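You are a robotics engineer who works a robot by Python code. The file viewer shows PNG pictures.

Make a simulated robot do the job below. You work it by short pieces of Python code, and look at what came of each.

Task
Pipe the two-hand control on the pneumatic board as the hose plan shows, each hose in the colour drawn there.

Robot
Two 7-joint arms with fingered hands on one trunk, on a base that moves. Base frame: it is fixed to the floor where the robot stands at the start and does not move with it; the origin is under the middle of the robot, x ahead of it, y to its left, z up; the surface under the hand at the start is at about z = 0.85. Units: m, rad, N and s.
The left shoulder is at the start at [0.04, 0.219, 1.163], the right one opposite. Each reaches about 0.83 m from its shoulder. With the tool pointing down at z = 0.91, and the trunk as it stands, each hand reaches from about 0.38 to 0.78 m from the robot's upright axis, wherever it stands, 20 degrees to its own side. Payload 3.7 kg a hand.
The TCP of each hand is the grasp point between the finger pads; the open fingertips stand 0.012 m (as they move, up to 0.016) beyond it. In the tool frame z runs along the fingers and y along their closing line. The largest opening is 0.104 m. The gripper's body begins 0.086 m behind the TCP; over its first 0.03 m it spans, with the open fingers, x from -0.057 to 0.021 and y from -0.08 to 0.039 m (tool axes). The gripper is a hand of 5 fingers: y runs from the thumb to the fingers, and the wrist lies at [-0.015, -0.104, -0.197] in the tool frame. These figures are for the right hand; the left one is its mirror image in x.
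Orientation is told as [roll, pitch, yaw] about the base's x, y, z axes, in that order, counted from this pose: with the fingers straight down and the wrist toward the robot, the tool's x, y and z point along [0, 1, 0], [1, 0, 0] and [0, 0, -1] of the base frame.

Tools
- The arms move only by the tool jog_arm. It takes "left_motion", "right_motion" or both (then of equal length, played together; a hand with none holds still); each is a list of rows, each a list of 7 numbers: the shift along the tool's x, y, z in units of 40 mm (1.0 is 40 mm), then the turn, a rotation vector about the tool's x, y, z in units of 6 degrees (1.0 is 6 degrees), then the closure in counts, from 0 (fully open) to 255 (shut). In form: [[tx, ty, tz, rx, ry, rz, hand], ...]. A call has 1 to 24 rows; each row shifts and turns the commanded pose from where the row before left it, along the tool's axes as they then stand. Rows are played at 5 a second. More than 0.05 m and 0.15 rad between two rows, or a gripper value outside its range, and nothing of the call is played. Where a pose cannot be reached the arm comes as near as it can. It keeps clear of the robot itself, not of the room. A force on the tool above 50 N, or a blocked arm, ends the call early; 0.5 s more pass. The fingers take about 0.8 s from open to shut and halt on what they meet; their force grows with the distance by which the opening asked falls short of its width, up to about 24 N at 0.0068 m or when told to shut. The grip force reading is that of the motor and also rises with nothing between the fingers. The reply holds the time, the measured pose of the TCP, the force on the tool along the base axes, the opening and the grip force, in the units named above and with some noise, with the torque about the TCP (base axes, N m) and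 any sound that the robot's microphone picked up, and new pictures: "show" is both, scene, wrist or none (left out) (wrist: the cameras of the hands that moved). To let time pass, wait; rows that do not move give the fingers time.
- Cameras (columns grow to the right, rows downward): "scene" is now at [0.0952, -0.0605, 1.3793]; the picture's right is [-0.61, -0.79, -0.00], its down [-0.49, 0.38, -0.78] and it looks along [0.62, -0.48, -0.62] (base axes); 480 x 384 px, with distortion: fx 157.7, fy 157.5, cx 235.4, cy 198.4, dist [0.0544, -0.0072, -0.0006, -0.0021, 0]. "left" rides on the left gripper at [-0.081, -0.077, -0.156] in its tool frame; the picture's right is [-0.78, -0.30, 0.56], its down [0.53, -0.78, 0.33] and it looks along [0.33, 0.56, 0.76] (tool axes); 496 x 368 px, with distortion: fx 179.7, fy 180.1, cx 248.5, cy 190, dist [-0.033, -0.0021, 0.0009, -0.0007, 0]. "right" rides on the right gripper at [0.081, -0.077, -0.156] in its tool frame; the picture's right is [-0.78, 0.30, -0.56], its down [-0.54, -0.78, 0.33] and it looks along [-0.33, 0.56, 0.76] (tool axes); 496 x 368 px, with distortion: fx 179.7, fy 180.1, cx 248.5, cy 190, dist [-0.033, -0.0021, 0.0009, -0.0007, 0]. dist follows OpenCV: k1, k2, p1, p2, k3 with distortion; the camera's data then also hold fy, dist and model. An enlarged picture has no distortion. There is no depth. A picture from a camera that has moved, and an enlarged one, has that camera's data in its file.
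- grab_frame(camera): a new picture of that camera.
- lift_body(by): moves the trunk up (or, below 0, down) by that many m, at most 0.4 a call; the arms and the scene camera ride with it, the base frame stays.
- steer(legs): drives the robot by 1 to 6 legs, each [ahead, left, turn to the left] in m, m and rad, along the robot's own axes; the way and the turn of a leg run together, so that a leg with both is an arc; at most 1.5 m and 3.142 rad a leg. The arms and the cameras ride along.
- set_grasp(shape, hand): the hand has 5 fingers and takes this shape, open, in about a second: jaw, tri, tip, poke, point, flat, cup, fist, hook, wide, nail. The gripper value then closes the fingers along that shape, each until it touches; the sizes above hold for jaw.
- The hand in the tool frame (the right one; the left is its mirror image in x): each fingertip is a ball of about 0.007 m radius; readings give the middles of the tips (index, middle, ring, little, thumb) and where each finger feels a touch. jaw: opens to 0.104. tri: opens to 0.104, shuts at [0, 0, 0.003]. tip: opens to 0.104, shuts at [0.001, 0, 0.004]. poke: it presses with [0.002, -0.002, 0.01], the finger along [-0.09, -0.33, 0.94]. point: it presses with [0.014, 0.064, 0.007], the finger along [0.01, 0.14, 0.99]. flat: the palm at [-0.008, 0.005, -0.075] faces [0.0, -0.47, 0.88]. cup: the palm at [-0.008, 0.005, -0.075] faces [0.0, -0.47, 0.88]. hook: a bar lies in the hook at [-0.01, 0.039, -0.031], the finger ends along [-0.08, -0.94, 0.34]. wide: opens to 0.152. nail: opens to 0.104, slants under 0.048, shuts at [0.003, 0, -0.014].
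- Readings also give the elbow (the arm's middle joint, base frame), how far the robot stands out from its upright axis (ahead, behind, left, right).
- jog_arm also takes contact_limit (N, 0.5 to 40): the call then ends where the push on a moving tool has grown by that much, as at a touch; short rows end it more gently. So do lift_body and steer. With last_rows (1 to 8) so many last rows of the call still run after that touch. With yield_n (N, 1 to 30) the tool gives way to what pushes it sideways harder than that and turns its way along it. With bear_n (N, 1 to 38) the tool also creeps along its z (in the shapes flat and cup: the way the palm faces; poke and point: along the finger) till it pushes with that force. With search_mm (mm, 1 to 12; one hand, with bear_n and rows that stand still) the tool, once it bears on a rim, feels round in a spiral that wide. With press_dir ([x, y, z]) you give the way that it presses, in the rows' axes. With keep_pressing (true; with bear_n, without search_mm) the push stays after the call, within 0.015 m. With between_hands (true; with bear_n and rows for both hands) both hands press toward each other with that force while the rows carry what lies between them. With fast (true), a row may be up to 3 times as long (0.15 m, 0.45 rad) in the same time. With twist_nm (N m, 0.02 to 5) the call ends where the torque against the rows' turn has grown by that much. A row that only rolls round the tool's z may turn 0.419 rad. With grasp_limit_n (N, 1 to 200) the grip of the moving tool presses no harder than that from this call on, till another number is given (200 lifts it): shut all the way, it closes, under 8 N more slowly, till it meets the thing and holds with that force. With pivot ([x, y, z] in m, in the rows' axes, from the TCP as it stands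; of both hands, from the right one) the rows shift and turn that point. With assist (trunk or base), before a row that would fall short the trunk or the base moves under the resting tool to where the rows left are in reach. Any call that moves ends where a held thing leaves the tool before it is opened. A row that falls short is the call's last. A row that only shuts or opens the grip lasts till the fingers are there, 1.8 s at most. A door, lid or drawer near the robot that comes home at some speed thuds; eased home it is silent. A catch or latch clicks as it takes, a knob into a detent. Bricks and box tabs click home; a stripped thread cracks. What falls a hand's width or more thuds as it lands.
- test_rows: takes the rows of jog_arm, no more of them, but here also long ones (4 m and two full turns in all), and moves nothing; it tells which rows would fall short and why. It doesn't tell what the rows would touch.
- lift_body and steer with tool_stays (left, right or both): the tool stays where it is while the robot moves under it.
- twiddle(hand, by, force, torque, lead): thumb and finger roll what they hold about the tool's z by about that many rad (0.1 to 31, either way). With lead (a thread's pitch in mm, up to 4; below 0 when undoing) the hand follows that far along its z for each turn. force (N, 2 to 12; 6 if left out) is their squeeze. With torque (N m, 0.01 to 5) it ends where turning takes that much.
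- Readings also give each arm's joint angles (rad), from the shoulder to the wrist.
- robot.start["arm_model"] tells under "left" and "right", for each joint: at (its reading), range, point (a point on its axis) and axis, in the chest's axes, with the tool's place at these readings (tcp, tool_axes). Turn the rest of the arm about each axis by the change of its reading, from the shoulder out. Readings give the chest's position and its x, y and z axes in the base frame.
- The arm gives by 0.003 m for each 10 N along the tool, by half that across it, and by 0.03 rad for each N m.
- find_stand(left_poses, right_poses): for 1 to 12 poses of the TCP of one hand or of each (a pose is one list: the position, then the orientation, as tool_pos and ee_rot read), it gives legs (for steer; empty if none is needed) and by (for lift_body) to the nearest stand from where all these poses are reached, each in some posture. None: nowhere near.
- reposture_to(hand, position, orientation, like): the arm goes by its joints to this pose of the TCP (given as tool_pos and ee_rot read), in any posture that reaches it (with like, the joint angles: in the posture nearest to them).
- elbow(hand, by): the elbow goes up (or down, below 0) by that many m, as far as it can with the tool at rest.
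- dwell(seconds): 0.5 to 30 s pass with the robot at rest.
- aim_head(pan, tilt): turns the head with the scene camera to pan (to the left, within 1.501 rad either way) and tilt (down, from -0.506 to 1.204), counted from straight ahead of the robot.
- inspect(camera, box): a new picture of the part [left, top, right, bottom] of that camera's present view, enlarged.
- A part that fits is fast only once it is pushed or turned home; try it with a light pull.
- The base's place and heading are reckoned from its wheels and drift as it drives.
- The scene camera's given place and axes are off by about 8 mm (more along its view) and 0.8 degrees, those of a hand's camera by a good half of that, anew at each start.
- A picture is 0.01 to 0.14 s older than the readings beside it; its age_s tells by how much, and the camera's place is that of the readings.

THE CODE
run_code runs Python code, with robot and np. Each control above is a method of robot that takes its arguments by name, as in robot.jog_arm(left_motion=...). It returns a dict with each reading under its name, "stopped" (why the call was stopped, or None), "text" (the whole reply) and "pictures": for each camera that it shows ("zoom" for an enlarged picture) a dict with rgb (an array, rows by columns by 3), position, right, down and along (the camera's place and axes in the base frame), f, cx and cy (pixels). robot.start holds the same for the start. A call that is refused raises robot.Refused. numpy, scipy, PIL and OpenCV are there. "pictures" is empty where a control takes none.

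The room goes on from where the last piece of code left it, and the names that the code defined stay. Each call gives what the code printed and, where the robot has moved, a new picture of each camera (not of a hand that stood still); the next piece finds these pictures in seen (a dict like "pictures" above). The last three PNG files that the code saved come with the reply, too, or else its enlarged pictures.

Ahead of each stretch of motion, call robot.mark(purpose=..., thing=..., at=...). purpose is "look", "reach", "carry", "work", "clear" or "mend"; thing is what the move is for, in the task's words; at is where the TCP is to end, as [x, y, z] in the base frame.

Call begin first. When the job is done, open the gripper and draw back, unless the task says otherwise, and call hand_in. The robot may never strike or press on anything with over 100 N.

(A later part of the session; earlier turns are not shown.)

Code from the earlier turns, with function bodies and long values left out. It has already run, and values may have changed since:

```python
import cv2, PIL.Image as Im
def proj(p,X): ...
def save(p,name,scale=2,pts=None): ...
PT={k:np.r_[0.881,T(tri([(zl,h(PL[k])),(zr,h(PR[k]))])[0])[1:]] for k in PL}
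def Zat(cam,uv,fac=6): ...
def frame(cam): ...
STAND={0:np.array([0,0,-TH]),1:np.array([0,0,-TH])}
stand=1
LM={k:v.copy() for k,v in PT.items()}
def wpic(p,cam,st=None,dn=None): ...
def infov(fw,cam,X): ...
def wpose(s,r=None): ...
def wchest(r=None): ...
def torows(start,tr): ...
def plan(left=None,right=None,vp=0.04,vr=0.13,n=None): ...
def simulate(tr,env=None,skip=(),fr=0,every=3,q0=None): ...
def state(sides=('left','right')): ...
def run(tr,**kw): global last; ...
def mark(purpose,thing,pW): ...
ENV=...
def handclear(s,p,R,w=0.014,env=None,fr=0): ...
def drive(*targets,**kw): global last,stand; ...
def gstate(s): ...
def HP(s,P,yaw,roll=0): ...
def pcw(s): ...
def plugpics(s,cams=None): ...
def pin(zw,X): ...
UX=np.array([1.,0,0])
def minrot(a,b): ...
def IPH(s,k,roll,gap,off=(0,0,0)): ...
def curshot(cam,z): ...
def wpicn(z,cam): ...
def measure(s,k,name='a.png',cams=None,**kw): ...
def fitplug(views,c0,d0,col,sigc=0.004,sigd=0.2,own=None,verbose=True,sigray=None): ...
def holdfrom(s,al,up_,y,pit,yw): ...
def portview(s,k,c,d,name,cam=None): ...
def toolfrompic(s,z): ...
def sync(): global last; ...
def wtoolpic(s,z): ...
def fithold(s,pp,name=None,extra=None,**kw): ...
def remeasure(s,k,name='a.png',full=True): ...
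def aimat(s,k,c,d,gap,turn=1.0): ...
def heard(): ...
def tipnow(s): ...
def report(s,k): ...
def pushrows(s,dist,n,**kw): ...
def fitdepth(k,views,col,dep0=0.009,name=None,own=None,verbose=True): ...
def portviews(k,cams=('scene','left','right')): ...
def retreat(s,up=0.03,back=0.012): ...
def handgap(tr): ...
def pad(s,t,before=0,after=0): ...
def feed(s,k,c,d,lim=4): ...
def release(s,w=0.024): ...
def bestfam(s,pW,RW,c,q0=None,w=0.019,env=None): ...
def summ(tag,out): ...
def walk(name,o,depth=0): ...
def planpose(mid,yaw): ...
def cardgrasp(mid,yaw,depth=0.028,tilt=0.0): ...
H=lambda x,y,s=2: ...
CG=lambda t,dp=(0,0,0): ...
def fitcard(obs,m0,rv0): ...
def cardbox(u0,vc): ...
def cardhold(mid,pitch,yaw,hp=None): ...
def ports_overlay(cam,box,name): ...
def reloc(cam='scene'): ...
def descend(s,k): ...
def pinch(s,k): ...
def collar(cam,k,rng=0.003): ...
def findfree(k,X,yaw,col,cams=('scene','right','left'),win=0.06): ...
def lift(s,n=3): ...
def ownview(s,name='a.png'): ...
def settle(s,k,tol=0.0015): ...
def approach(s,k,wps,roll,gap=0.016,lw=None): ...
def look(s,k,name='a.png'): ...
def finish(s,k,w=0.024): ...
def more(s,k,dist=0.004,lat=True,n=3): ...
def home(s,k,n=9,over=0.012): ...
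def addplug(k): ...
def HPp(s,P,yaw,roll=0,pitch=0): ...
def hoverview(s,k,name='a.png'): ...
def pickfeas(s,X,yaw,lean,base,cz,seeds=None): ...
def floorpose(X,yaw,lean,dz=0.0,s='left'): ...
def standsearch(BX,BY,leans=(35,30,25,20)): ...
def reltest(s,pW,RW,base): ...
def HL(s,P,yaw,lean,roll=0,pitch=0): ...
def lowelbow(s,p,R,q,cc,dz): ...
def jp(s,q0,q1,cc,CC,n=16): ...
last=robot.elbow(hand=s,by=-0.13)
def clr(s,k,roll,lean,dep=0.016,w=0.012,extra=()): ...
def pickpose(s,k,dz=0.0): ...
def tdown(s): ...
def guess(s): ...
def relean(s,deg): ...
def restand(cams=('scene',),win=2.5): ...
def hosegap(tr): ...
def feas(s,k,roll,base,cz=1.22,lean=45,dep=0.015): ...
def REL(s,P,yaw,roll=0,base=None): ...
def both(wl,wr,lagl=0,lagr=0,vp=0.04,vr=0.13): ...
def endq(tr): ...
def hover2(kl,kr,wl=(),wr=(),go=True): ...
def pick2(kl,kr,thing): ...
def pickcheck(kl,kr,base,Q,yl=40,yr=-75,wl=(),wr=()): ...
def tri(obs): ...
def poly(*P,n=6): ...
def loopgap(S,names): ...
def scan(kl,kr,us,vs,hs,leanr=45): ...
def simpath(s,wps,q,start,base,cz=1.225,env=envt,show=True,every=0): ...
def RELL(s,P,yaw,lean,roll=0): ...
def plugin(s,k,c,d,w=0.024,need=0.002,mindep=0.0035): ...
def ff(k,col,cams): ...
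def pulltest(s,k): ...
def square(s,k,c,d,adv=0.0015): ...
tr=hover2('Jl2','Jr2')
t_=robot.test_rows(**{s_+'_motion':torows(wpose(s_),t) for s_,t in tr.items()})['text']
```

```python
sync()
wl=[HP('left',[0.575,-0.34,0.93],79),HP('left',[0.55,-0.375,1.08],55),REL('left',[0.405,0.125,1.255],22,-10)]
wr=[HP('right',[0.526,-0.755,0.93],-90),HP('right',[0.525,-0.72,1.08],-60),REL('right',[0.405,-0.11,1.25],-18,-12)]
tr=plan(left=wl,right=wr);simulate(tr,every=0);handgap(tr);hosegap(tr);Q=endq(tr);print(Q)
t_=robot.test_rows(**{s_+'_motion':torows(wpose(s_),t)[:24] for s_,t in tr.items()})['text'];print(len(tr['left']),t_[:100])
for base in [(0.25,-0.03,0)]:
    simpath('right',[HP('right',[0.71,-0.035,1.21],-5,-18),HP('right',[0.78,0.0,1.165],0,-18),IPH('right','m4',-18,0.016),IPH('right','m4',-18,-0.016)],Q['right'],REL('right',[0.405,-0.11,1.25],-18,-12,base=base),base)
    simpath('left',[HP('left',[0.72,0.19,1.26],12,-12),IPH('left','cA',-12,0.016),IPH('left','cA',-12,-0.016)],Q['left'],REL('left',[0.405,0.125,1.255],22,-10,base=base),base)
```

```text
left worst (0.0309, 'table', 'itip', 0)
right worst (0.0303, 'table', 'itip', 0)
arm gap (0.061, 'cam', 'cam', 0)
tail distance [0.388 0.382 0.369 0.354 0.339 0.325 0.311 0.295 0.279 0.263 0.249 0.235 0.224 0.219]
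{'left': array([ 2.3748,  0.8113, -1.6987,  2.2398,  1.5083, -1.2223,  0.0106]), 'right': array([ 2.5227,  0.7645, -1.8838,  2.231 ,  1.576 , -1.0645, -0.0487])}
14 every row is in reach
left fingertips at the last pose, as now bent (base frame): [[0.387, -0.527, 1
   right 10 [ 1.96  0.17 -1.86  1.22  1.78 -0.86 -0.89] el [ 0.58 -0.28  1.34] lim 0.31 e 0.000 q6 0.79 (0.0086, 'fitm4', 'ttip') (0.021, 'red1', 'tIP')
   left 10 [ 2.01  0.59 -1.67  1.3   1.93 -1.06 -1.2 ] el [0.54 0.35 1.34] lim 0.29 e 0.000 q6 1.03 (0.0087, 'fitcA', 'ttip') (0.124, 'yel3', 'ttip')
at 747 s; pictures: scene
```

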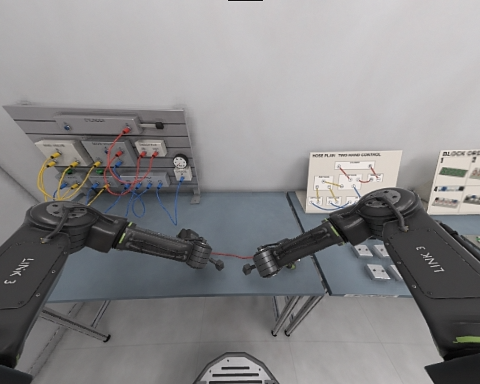

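```python
mark('carry','red hose to MAIN VALVE 4 and CYLINDER A',LM['m4']-UX*0.04)
run(tr,grasp_limit_n=12);gstate('left');gstate('right')
if not last['stopped'] and last['left_grip_width']>0.004 and last['right_grip_width']>0.004:
    drive((0.245,-0.035,0));sync();restand(cams=('scene','left','right'),win=3.0)
    for s_ in ('left','right'): fithold(s_,plugpics(s_),s_[0]+'_hold.png')
    print(pcw('left'),pcw('right'),STAND[stand])
    fw=wpic(frame('scene'),'scene');z=Zat('scene',proj(fw,[0.875,0.05,1.16]),4);save(z,'a.png',2,proj(wpic(z,'scene'),np.array([LM[k_] for k_ in PT])))
```

```text
750.3 left gf 6.0 w 0.0086 tips [-0.0034, 0.0111, -0.0123] [-0.0017, -0.0138, -0.0152] touch [[-0.0018, 0.0055, -0.0118], None, None, None, [-0.0021, -0.0083, -0.0138]]
750.3 right gf 5.2 w 0.0093 tips [0.0034, 0.0111, -0.0143] [0.003, -0.0135, -0.0147] touch [[0.0021, 0.0059, -0.0125], None, None, None, [0.0018, -0.0086, -0.0127]]
legs [[0.146 0.505 0.001]]
at [ 0.2464 -0.0203  1.2251] 0.013661339895367556 None
scene 2 ['cA', 'm4']
left 1 ['m4']
right 2 ['m4', 'cA']
stand [ 0.252 -0.02   1.225] new obs 5
  fit sd mm [0.39 0.2  0.22] deg [0.3 0.2] offs [-0.  -0.   0.1  0.8 -0.8  0.2  0.4  0.1  0.1] inl [208, 179, 59] [385, 278, 175]
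left hold: along 0.5 up -2.5 y -0.2 mm; pitch up 1.9, toward fingers 0.1 deg tip [0.6852 0.1194 1.2529] dir [0.9291 0.3684 0.0328]
  fit sd mm [0.38 0.2  0.22] deg [0.3 0.2] offs [ 0.1 -0.   0.1  0.4 -0.3  0.2  0.4  0.4  0. ] inl [207, 145, 52] [598, 284, 197]
right hold: along 3.2 up -1.5 y 1.0 mm; pitch up 2.4, toward fingers -3.4 deg tip [ 0.6855 -0.1374  1.2514] dir [ 0.9349 -0.3504  0.0564]
[0.6609 0.1097 1.2543] [ 0.6579 -0.1286  1.251 ] [0.0387 0.023  0.1774]
at 754 s; pictures: scene, right, left, l_hold.png, r_hold.png, a.png
```

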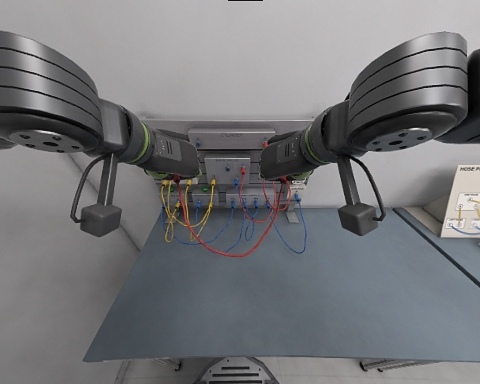

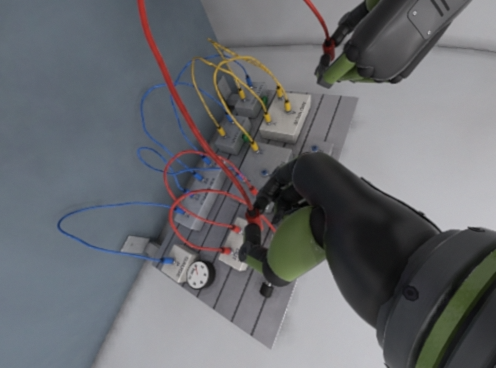

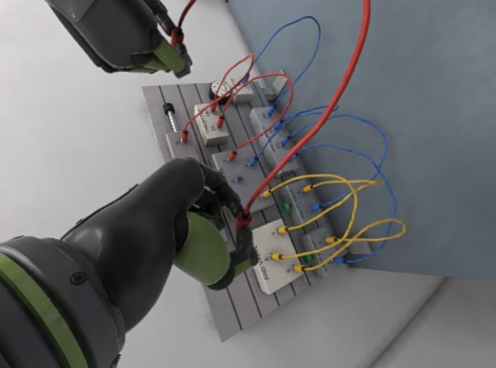

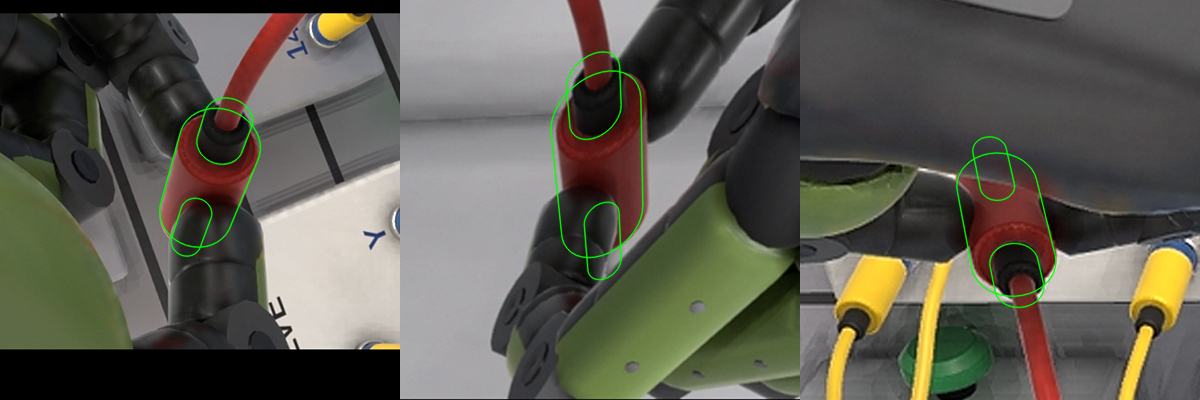

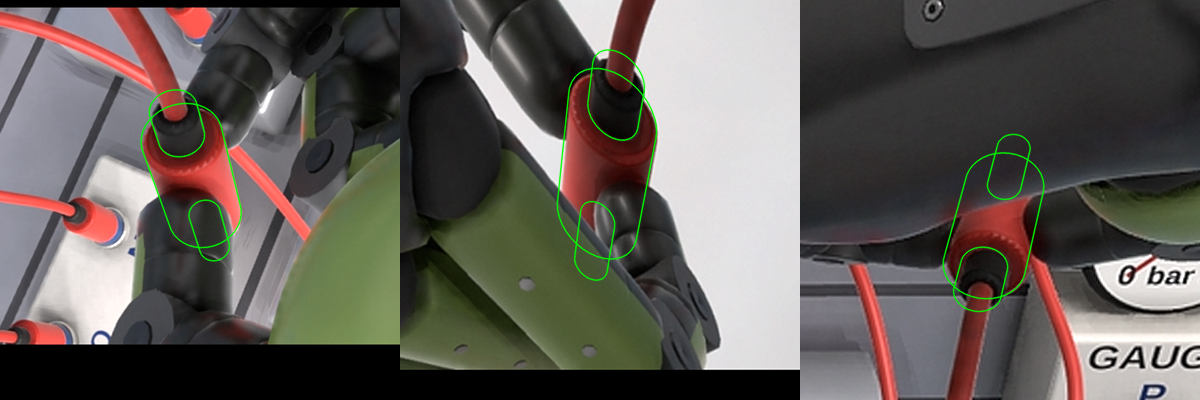

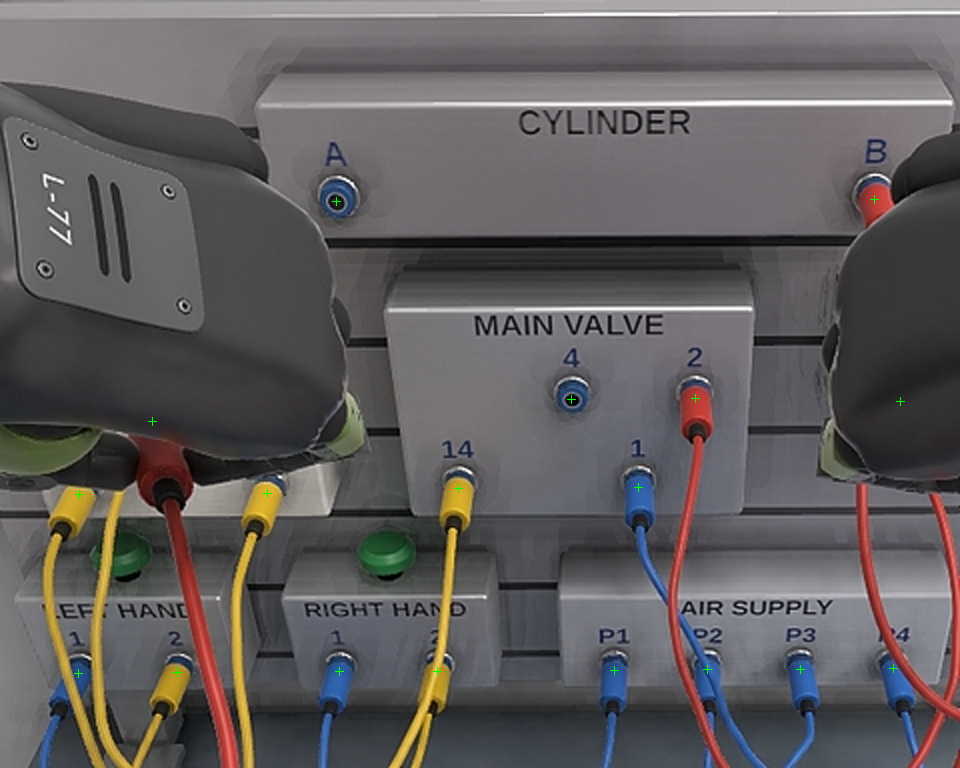

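```python
s='right';k='m4'
wr=[HP('right',[0.71,-0.03,1.21],-5,-17),HP('right',[0.78,0.002,1.165],0,-17)]
tr=approach(s,k,wr,-17,lw=[HP('left',[0.70,0.175,1.26],16,-12),HP('left',[0.735,0.20,1.255],12,-12)]);hosegap(tr);print(endq(tr))
env={a:b for a,b in ENV.items() if a!='fit'+k};print(handclear(s,*IPH(s,k,-17,-0.017),w=0.017,env=env))
mark('carry','red hose to MAIN VALVE 4',IPH(s,k,-17,0.016)[0])
run(tr);c_,d_=look(s,k);state()
```

```text
left worst (0.0985, 'wall', 'elbow', 10)
right worst (0.0235, 'rem2', 'tIP', 10)
arm gap (0.064, 'iPIP', 'palm2', 4)
tail distance [0.219 0.211 0.202 0.193 0.186 0.194 0.203 0.21  0.221 0.231 0.236]
{'left': array([ 2.2439,  1.0427, -1.728 ,  1.9755,  1.6598, -1.094 , -0.6974]), 'right': array([ 2.0039,  0.2891, -1.8707,  1.4741,  1.6413, -0.7971, -0.7126])}
(0.0107, 'plm2', 'tIP')
scene 1 ['cA']
left 0 []
right 0 []
  fit sd mm [0.5  0.25 0.29] deg [0.4 0.3] offs [-0.1 -0.1  0.1 -1.5  0.1  0.1  0.4  0.1 -0.1] inl [217, 12, 57] [386, 46, 112]
right hold: along 2.6 up -1.3 y -0.1 mm; pitch up 2.5, toward fingers -1.4 deg tip [0.8571 0.0078 1.1508] dir [ 0.9995  0.0298 -0.0078]
port - tip (mm) [18.  -0.5 -0.5] tilt deg [ 1.7 -0.4]
collar right m4 score 0.50 offset mm [ 0.6 -0.1]
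port - tip [18.   0.1 -0.6]
left p [0.7457 0.2013 1.2483] d [0.9773 0.212  0.0027] F [ 0.2 -0.2  0. ] w 0.0085 gf 5.8 
   q [ 2.25  1.04 -1.73  1.99  1.66 -1.1  -0.68] el [0.432 0.469 1.333] (0.0956, 'wall', 'elbow')
right p [0.8391 0.0064 1.1437] d [ 0.9976  0.0407 -0.0565] F [ 0.4  0.5 -0.3] w 0.0082 gf 5.1 
   q [ 2.    0.3  -1.85  1.49  1.62 -0.81 -0.69] el [ 0.578 -0.307  1.35 ] (0.0823, 'cyl', 'flange')
t 757.3 chest [ 0.2547 -0.0172  1.2257] stopped None {'left_touch': [[-0.0016, 0.0045, -0.0113], None, None, None, [-0.0015, -0.0074, -0.0142]], 'right_touch': [[0.005, 0.0056, -0.0136], None, None, None, [0.004, -0.008, -0.014]]}
at 757 s; pictures: scene, right, left, a.png, b.png
```

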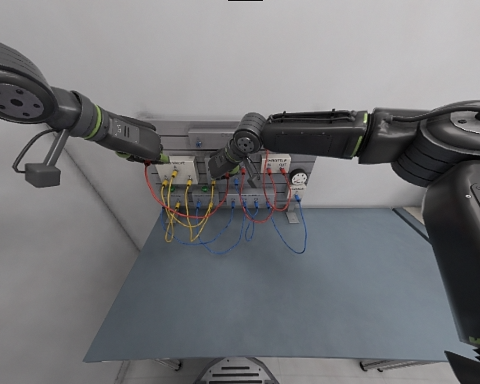

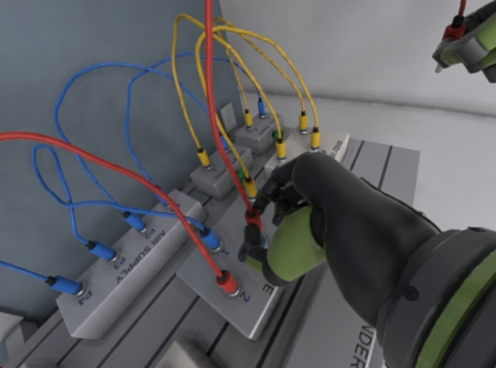

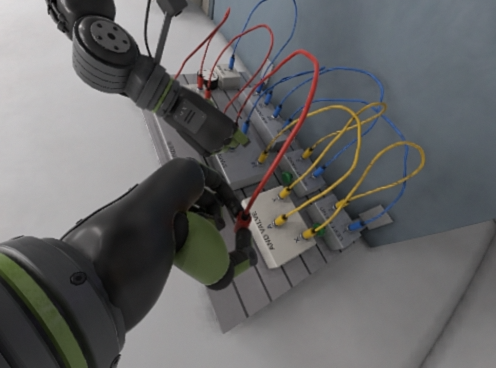

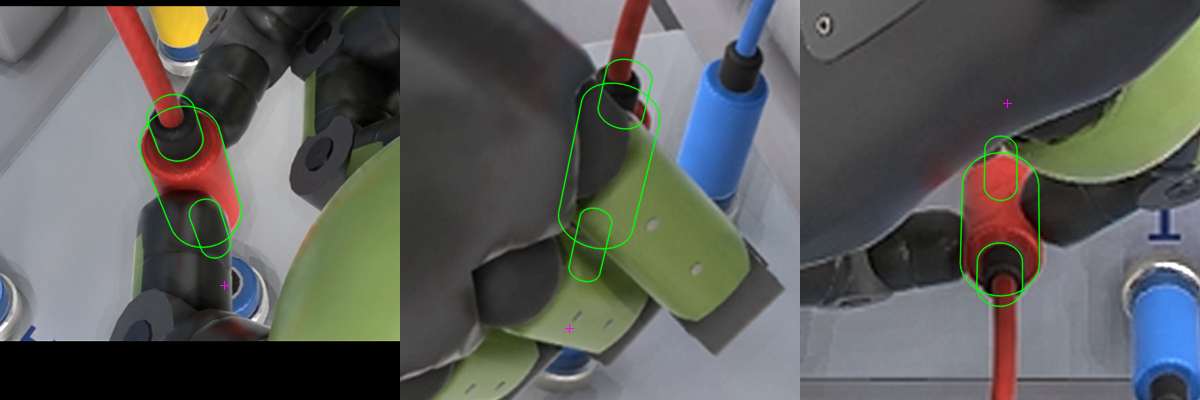

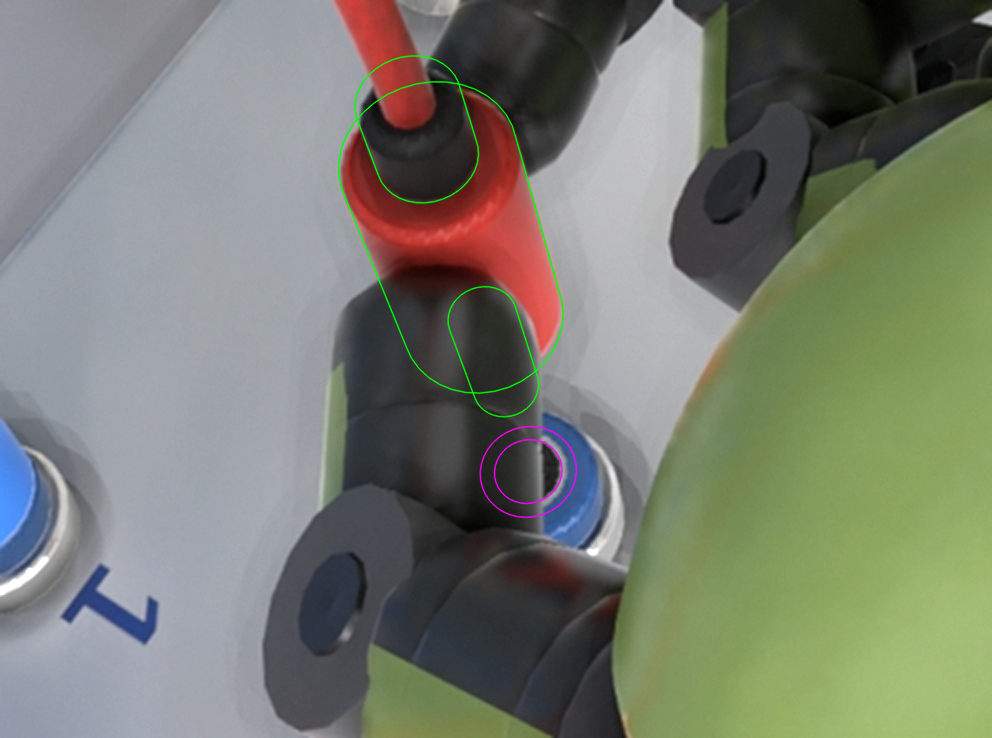

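```python
ok=plugin(s,k,c_,d_,w=0.021);print(ok);ownview(s)
```

```text
clearance at home (0.0107, 'main', 'rPIP')
STOPPED stopped in row 9 (right hand): the force on the tool changed by as much as was asked; the commanded pose now lies on the row's line, as far along as the tool got
t 759.6 depth 4.6 lat [0.4 0.8] F [-0.2 -0.3  0.4] gf 8.5 [] stopped in row 9 (right hand): the force on the tool changed by as much as was asked; the commanded pose now lies on the row's line, as far along as the tool got
STOPPED stopped in row 9 (right hand): the force on the tool changed by as much as was asked; the commanded pose now lies on the row's line, as far along as the tool got
t 762.4 depth 17.2 lat [-0.5  2.4] F [-6.4 -2.5  0.8] gf 23.9 ['heard: snap'] stopped in row 9 (right hand): the force on the tool changed by as much as was asked; the commanded pose now lies on the row's line, as far along as the tool got
t 763.9 depth 10.8 lat [-3.2  1.2] F [ 1.7 -1.  -2.3] gf 23.6 [] None
t 764.9 depth 10.5 lat [-2.2  0.6] F [ 6.5 -0.8 -1.1] gf 24.2 [] None
766.1 right gf 0.0 w 0.0221 tips [0.0035, 0.0174, -0.0135] [0.0025, -0.0186, -0.0145] touch [None, None, None, None, None]
True
at 766 s; pictures: scene, right, a.png
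```

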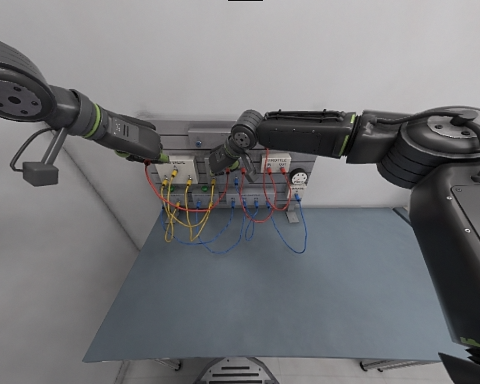

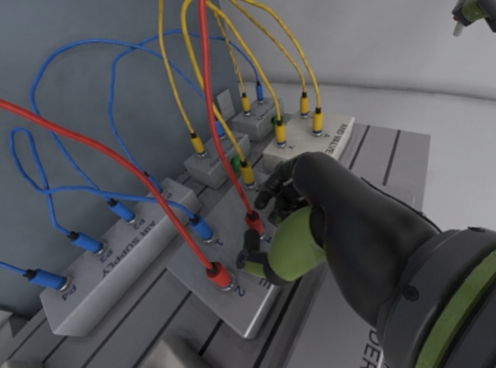

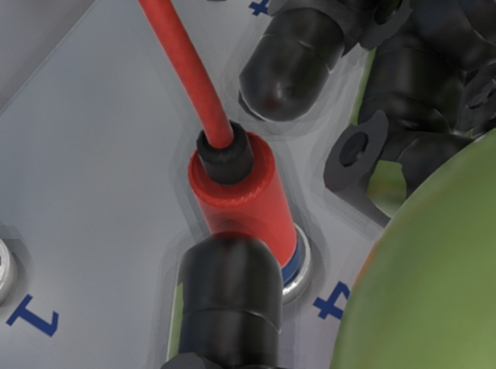

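```python
addplug('m4')
s='left';k='cA'
wr=[retreat('right'),HP('right',[0.76,-0.02,1.215],-6,-12),HP('right',[0.675,-0.10,1.245],-14,-8)]
tr=both([HP('left',[0.79,0.125,1.25],2,-12),IPH(s,k,-12,0.016)],wr,lagl=4,vp=0.03,vr=0.11)
simulate(tr,every=0);handgap(tr)
c,C=wchest();simpath('right',wr,np.array(last['right_joint angles']),wpose('right'),(c[0],c[1],0.1))
mark('carry','red hose to CYLINDER A',IPH(s,k,-12,0.016)[0])
run(tr,grasp_limit_n=12);c_,d_=look(s,k);state()
```

```text
left worst (0.0348, 'fitcA', 'itip', 10)
right worst (0.0047, 'plm4', 'ttip', 0)
arm gap (0.074, 'iPIP', 'iPIP', 5)
   right 9 [ 2.42  0.74 -1.84  2.2   1.5  -0.99 -0.04] el [ 0.46 -0.43  1.41] lim 0.32 e 0.000 q6 0.84 (0.0218, 'cyl', 'lDIP') (0.034, 'red1', 'tIP')
scene 0 []
left 0 []
right 0 []
  fit sd mm [0.46 0.23 0.24] deg [0.3 0.4] offs [ 0.2 -0.2  0.2  2.   0.   0.1 -0.3 -0.8  0. ] inl [218, 64, 38] [392, 149, 132]
left hold: along -0.8 up -1.3 y -2.0 mm; pitch up 3.7, toward fingers -1.6 deg tip [0.8574 0.1005 1.2442] dir [0.9989 0.022  0.0415]
port - tip (mm) [17.7 -0.2 -2. ] tilt deg [1.3 2.4]
collar left cA score 0.15 offset mm [-1.4 -1.6]
port - tip [17.7 -0.2 -2. ]
left p [0.843  0.0986 1.2355] d [ 0.9996  0.0079 -0.0276] F [-0.1  0.2  0. ] w 0.0086 gf 6.1 
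   q [ 2.05  0.66 -1.68  1.55  1.78 -0.98 -0.97] el [0.525 0.382 1.343] (0.1018, 'cyl', 'flange')
right p [ 0.685  -0.1033  1.2363] d [ 0.9714 -0.2374  0.0033] F [0.1 0.4 0.5] w 0.0215 gf 0.0 
   q [ 2.41  0.74 -1.82  2.2   1.49 -1.   -0.03] el [ 0.464 -0.435  1.406] (0.2237, 'recB', 'flange')
t 769.4 chest [ 0.254  -0.0199  1.2244] stopped None {'left_touch': [[-0.0012, 0.0046, -0.0106], None, None, None, [-0.0022, -0.0073, -0.014]]}
at 769 s; pictures: scene, right, left, a.png, b.png
```

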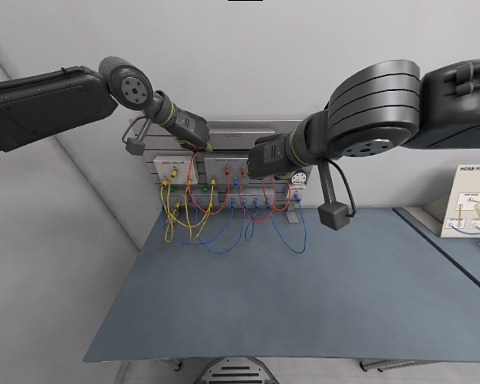

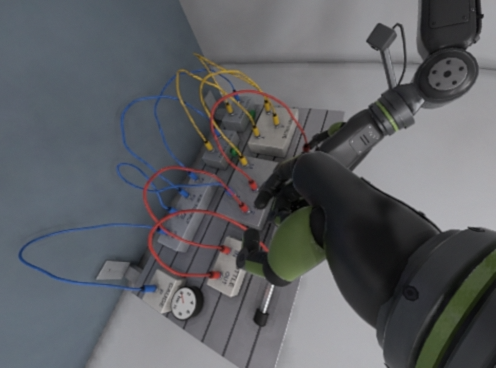

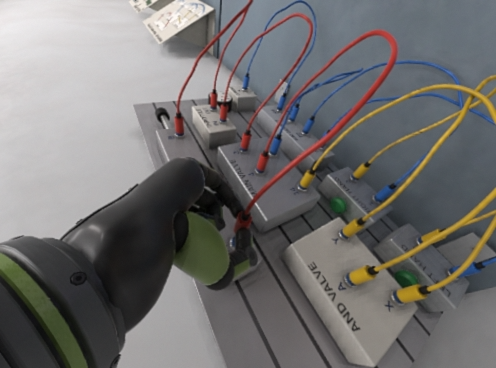

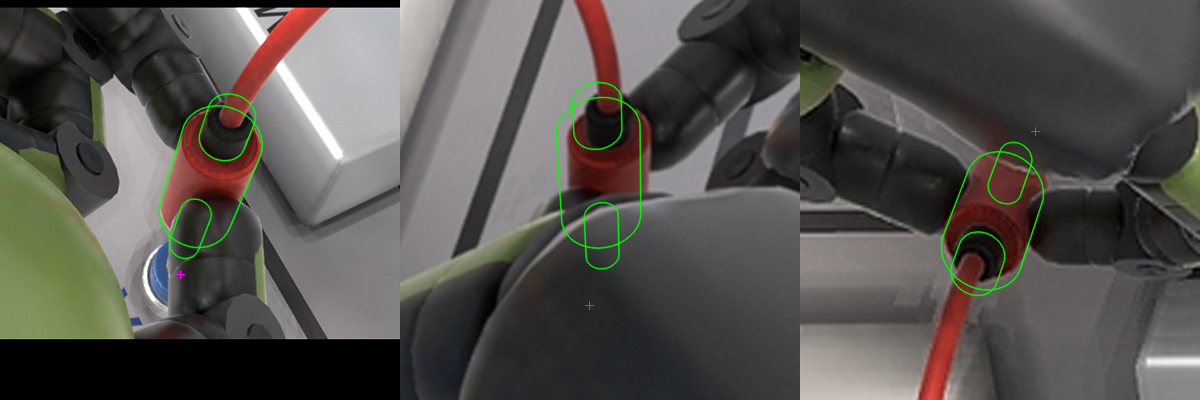

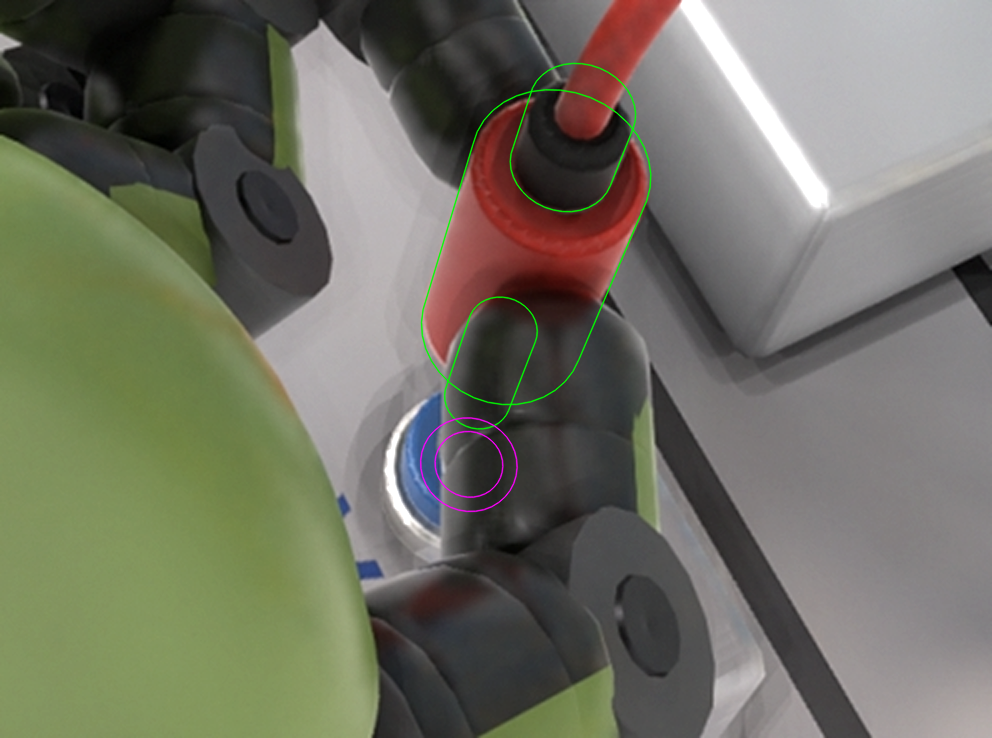

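```python
fw=wpic(frame(s),s);uv=infov(fw,s,LM[k]);z=Zat(s,uv,6);zw=wpicn(z,s);u0=pin(zw,LM[k][None])[0]
def onplane(zw,uv,u):
    v=zw['along']+zw['right']*(uv[0]-zw['cx'])/zw['f']+zw['down']*(uv[1]-zw['cy'])/zw['f'];return zw['position']+v*(u-zw['position'][0])/v[0]
print(np.round((onplane(zw,u0+[3.5,-11],LM[k][0])-LM[k])*1e3,1));collar(s,k)
# the neighbouring installed plugs as a cross-check
for kk,col in (('m4','r'),('m14','y'),('aY','y'),('aA','y')):
    z2=wpicn(Zat(s,infov(fw,s,LM[kk]-UX*0.012),6),s)
    c2,d2=fitplug([(s,z2)],LM[kk]-UX*0.0135,UX.copy(),col);tip=c2+0.0135*d2
    print(kk,np.round((onplane(z2,pin(z2,tip[None])[0],LM[kk][0])-LM[kk])*1e3,1),np.round(d2,2))
```

```text
[ 0.  -1.7 -1.7]
collar left cA score 0.15 offset mm [-1.4 -1.6]
  fit sd mm [1.45 1.26 1.27] deg [0.5 0.6] offs [ 0.  -0.   0.1] inl [186] [219]
m4 [ 0.  -0.8 -1. ] [1.   0.06 0.05]
  fit sd mm [1.38 0.87 1.54] deg [0.3 0.7] offs [ 0.  -0.  -0.1] inl [182] [211]
m14 [ 0.  -1.  -1.2] [1.   0.04 0.07]
  fit sd mm [1.19 0.52 1.39] deg [0.2 0.6] offs [ 0.2 -0.  -0.1] inl [211] [249]
aY [ 0.  -1.1 -0.7] [1.   0.01 0.07]
  fit sd mm [0.97 0.57 0.97] deg [0.2 0.4] offs [ 0.1 -0.  -0. ] inl [272] [326]
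aA [ 0.  -1.2 -0.9] [ 1.   -0.01  0.08]
at 769 s; pictures: 3095_zoom.png, 3096_zoom.png, 3097_zoom.png
```

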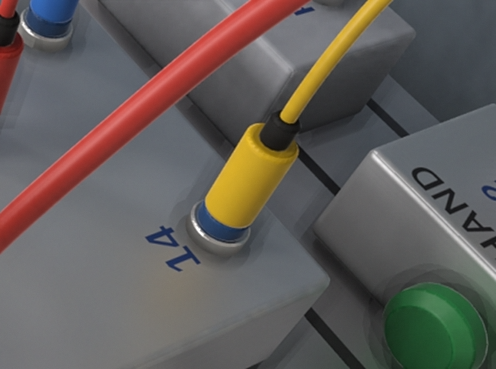

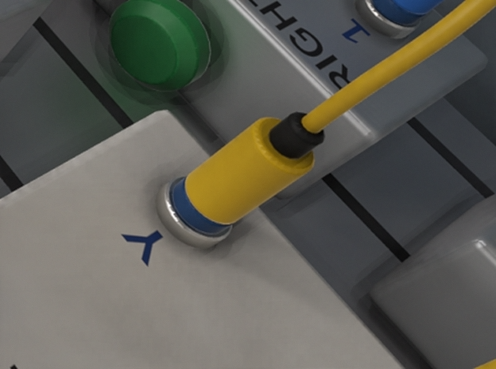

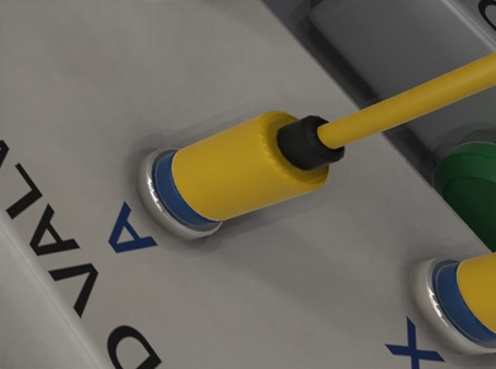

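```python
LM[k][1:]+=[-0.0013,-0.0013]
ok=plugin(s,k,c_,d_,w=0.024);print(ok);ownview(s)
```

```text
clearance at home (0.0065, 'cyl', 'rPIP')
STOPPED stopped in row 6 (left hand): the force on the tool changed by as much as was asked; the commanded pose now lies on the row's line, as far along as the tool got
t 771.2 depth -1.3 lat [-0.5  1.7] F [-0.8 -0.3  0.7] gf 8.2 [] stopped in row 6 (left hand): the force on the tool changed by as much as was asked; the commanded pose now lies on the row's line, as far along as the tool got
NOT IN
False
at 771 s; pictures: scene, left, a.png
```

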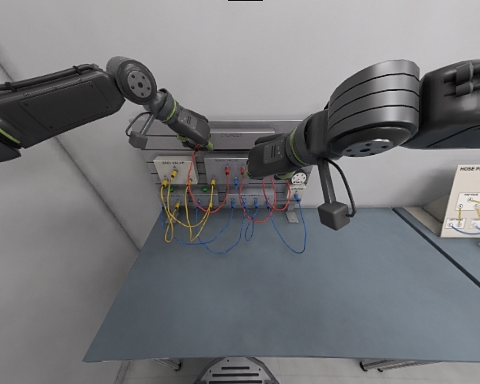

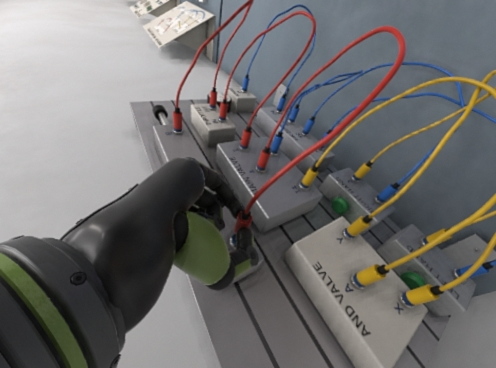

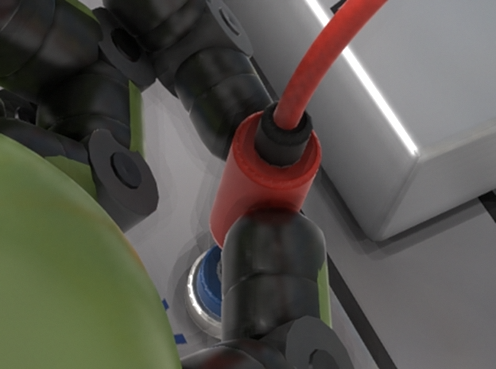

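```python
sync();pp=plugpics(s);c_,d_=fithold(s,pp,'a.png',LM[k]);print('port-tip',np.round((LM[k]-c_-0.026*d_)*1e3,1));portview(s,k,c_,d_,'b.png');collar(s,k)
def plugoffs(cams,keys):
    A=[];b=[]
    for cam in cams:
        fw=wpic(frame(cam),cam)
        for kk,col in keys:
            uv=infov(fw,cam,LM[kk]-UX*0.012)
            if uv is None: continue
            z2=wpicn(Zat(cam,uv,6),cam)
            try: c2,d2=fitplug([(cam,z2)],LM[kk]-UX*0.0135,UX.copy(),col)
            except Exception as e: continue
            if d2[0]<0.99: continue
            tip=c2+0.0135*d2;v=tip-z2['position'];v/=np.linalg.norm(v);M=np.eye(3)-np.outer(v,v);A.append(M);b.append(M@(tip-LM[kk]))
            print(cam,kk,np.round(b[-1]*1e3,1))
    return np.linalg.lstsq(np.vstack(A),np.concatenate(b),rcond=None)[0]
import io,contextlib
o=plugoffs(['left'],[('m4','r'),('m2','r'),('cB','r'),('m14','y'),('aY','y'),('aA','y'),('aX','y')]);print(np.round(o*1e3,1))
```

```text
fit sd mm [0.46 0.24 0.25] deg [0.3 0.4] offs [ 0.1 -0.1  0.2  1.3 -0.4  0.  -0.2  0.2 -0.2] inl [224, 34, 46] [381, 97, 130]
left hold: along -1.2 up -1.9 y -1.8 mm; pitch up 3.6, toward fingers -2.5 deg tip [0.8733 0.0988 1.2422] dir [0.9999 0.0146 0.0028]
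port-tip [ 1.7  0.2 -1.3]
collar left cA score 0.06 offset mm [3.2 1.8]
  fit sd mm [1.29 1.26 1.27] deg [0.5 0.7] offs [-0.   0.   0.1] inl [193] [230]
left m4 [ 0.6 -0.1  0.9]
  fit sd mm [1.32 1.67 1.31] deg [0.7 0.8] offs [-0.   0.   0.1] inl [182] [210]
left m2 [1.  0.2 0.9]
  fit sd mm [1.14 1.84 0.68] deg [0.9 0.5] offs [-0.1  0.1  0.2] inl [194] [216]
left cB [0.8 0.5 0.3]
  fit sd mm [1.26 0.89 1.58] deg [0.3 0.8] offs [ 0.   0.  -0.1] inl [188] [223]
left m14 [ 0.7 -0.6  0.9]
  fit sd mm [1.07 0.52 1.38] deg [0.2 0.6] offs [ 0.1  0.  -0.1] inl [222] [264]
left aY [ 1.  -1.1  0.9]
  fit sd mm [0.84 0.55 0.97] deg [0.2 0.4] offs [ 0.2  0.  -0. ] inl [291] [350]
left aA [ 0.9 -1.3  0.7]
  fit sd mm [0.78 0.63 1.09] deg [0.3 0.5] offs [ 0.   0.2 -0.1] inl [305] [342]
left aX [ 1.2 -1.7  0.3]
[ 1.9 -1.2 -0.2]
at 771 s; pictures: a.png, b.png
```

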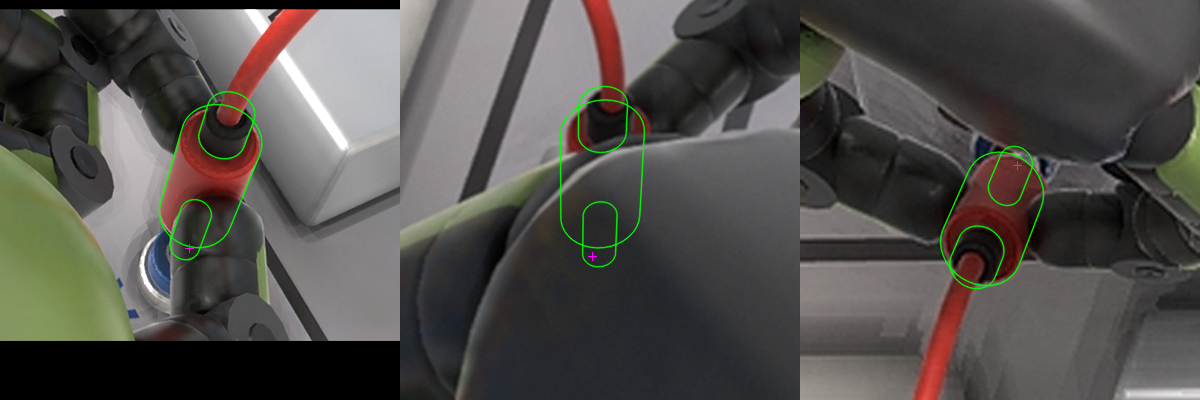

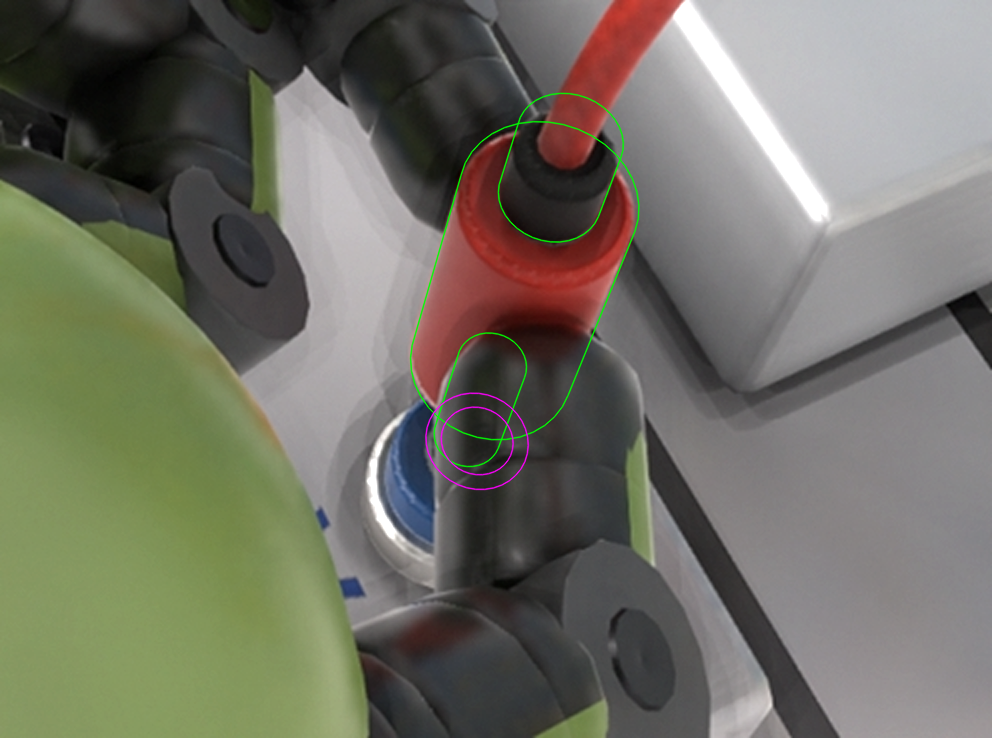

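```python
z=Zat(s,infov(wpic(frame(s),s),s,LM[k]),6);zw=wpicn(z,s);u0=pin(zw,LM[k][None])[0]
Pn=onplane(zw,u0+[-7.5,4],LM[k][0]);print('shift',np.round((Pn-LM[k])*1e3,1),'port-tip',np.round((Pn-c_-0.026*d_)*1e3,1))
im=np.clip(z['rgb'].astype(float)*1.5,0,255).astype(np.uint8);S_=4;x0,y0=int(u0[0]-90),int(u0[1]-70);im=cv2.resize(im[y0:y0+170,x0:x0+170],None,fx=S_,fy=S_,interpolation=cv2.INTER_CUBIC)
th=np.linspace(0,2*np.pi,80);E=np.c_[0*th,np.cos(th),np.sin(th)]
def ringdraw(im,zw,P,x0,y0):
    for r_,du in ((0.0029,0),(0.0036,0),(0.0060,0.0005),(0.0062,0.004),(0.0075,0.005)):
        uv=(pin(zw,P+UX*du+E*r_)-[x0,y0]+0.5)*S_-0.5;cv2.polylines(im,[np.round(uv*16).astype(np.int32)],False,(0,255,0),1,cv2.LINE_AA,4)
ringdraw(im,zw,Pn,x0,y0)
uv=(pin(zw,(c_+0.026*d_)+E*0.0027)-[x0,y0]+0.5)*S_-0.5;cv2.polylines(im,[np.round(uv*16).astype(np.int32)],False,(255,0,255),1,cv2.LINE_AA,4)
Im.fromarray(im).save('a.png')
```

```text
shift [0.  0.1 1.6] port-tip [1.7 0.3 0.4]
at 771 s; pictures: a.png
```

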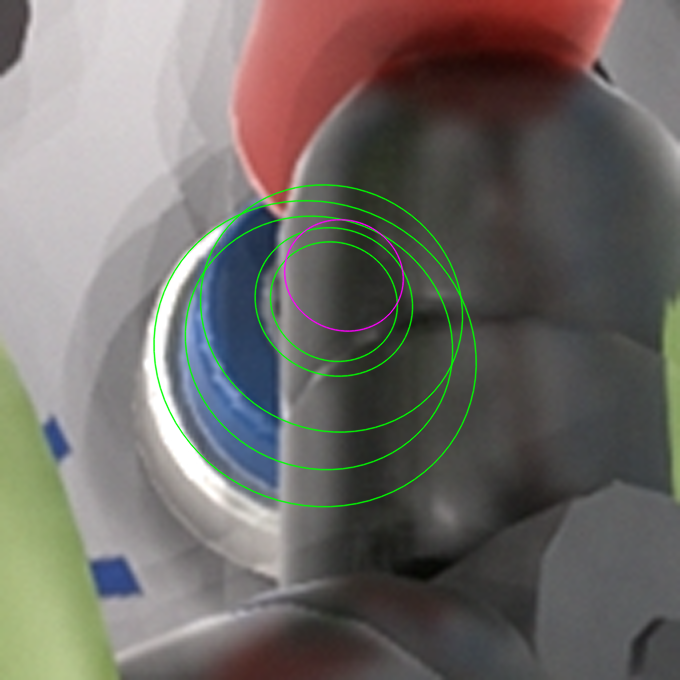

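```python
LM[k]=Pn+[0,0.0003,0.0004]
ok=plugin(s,k,c_,d_,w=0.024);print(ok);ownview(s)
```

```text
clearance at home (0.0065, 'cyl', 'rPIP')
STOPPED stopped in row 6 (left hand): the force on the tool changed by as much as was asked; the commanded pose now lies on the row's line, as far along as the tool got
t 772.9 depth 3.2 lat [ 2.1 -0.3] F [1.9 0.8 0.4] gf 9.6 [] stopped in row 6 (left hand): the force on the tool changed by as much as was asked; the commanded pose now lies on the row's line, as far along as the tool got
NOT IN
False
at 773 s; pictures: scene, left, a.png
```

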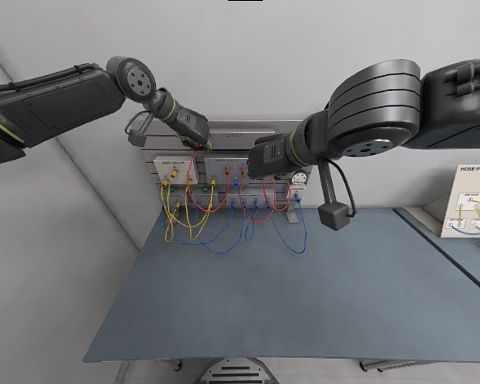

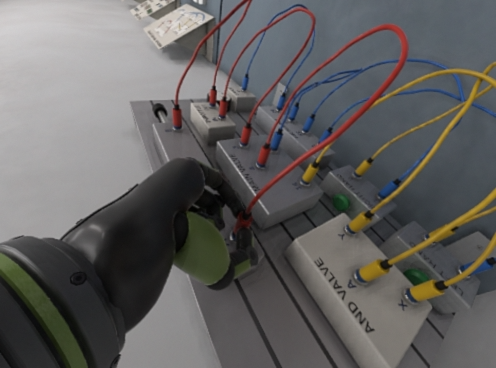

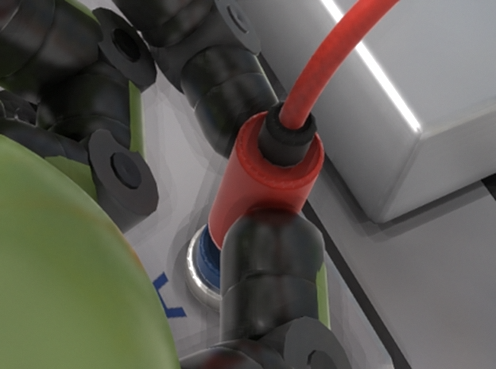

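```python
sync();c_,d_=fithold(s,plugpics(s),'b.png',LM[k]);print('port-tip',np.round((LM[k]-c_-0.026*d_)*1e3,1),np.degrees(d_[1:]))
if (c_+0.026*d_-LM[k])[0]>0.0015:
    if np.hypot(*d_[1:])>0.04: square(s,k,c_,d_)
    ok=finish(s,k,0.024);print(ok)
ownview(s)
```

```text
fit sd mm [0.46 0.24 0.25] deg [0.3 0.4] offs [ 0.1 -0.   0.1  1.2 -0.   0.1  0.2 -0.1 -0.2] inl [223, 22, 55] [383, 84, 128]
left hold: along -0.2 up -2.2 y -1.5 mm; pitch up 5.5, toward fingers -2.6 deg tip [0.8792 0.101  1.243 ] dir [ 0.9995 -0.0043  0.0308]
port-tip [-4.1 -1.6 -0. ] [-0.247   1.7655]
STOPPED stopped in row 9 (left hand): the force on the tool changed by as much as was asked; the commanded pose now lies on the row's line, as far along as the tool got
t 775.5 depth 14.7 lat [-0.3  0.7] F [-7.3  0.9 -0.7] gf 24.1 ['heard: snap'] stopped in row 9 (left hand): the force on the tool changed by as much as was asked; the commanded pose now lies on the row's line, as far along as the tool got
t 777.0 depth 11.5 lat [ 0.7 -0.8] F [5.7 0.7 1.1] gf 24.9 [] None
778.8 left gf 0.0 w 0.0244 tips [-0.0023, 0.0188, -0.014] [-0.0023, -0.0203, -0.015] touch [None, None, None, None, None]
True
at 779 s; pictures: scene, left, b.png, a.png
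```

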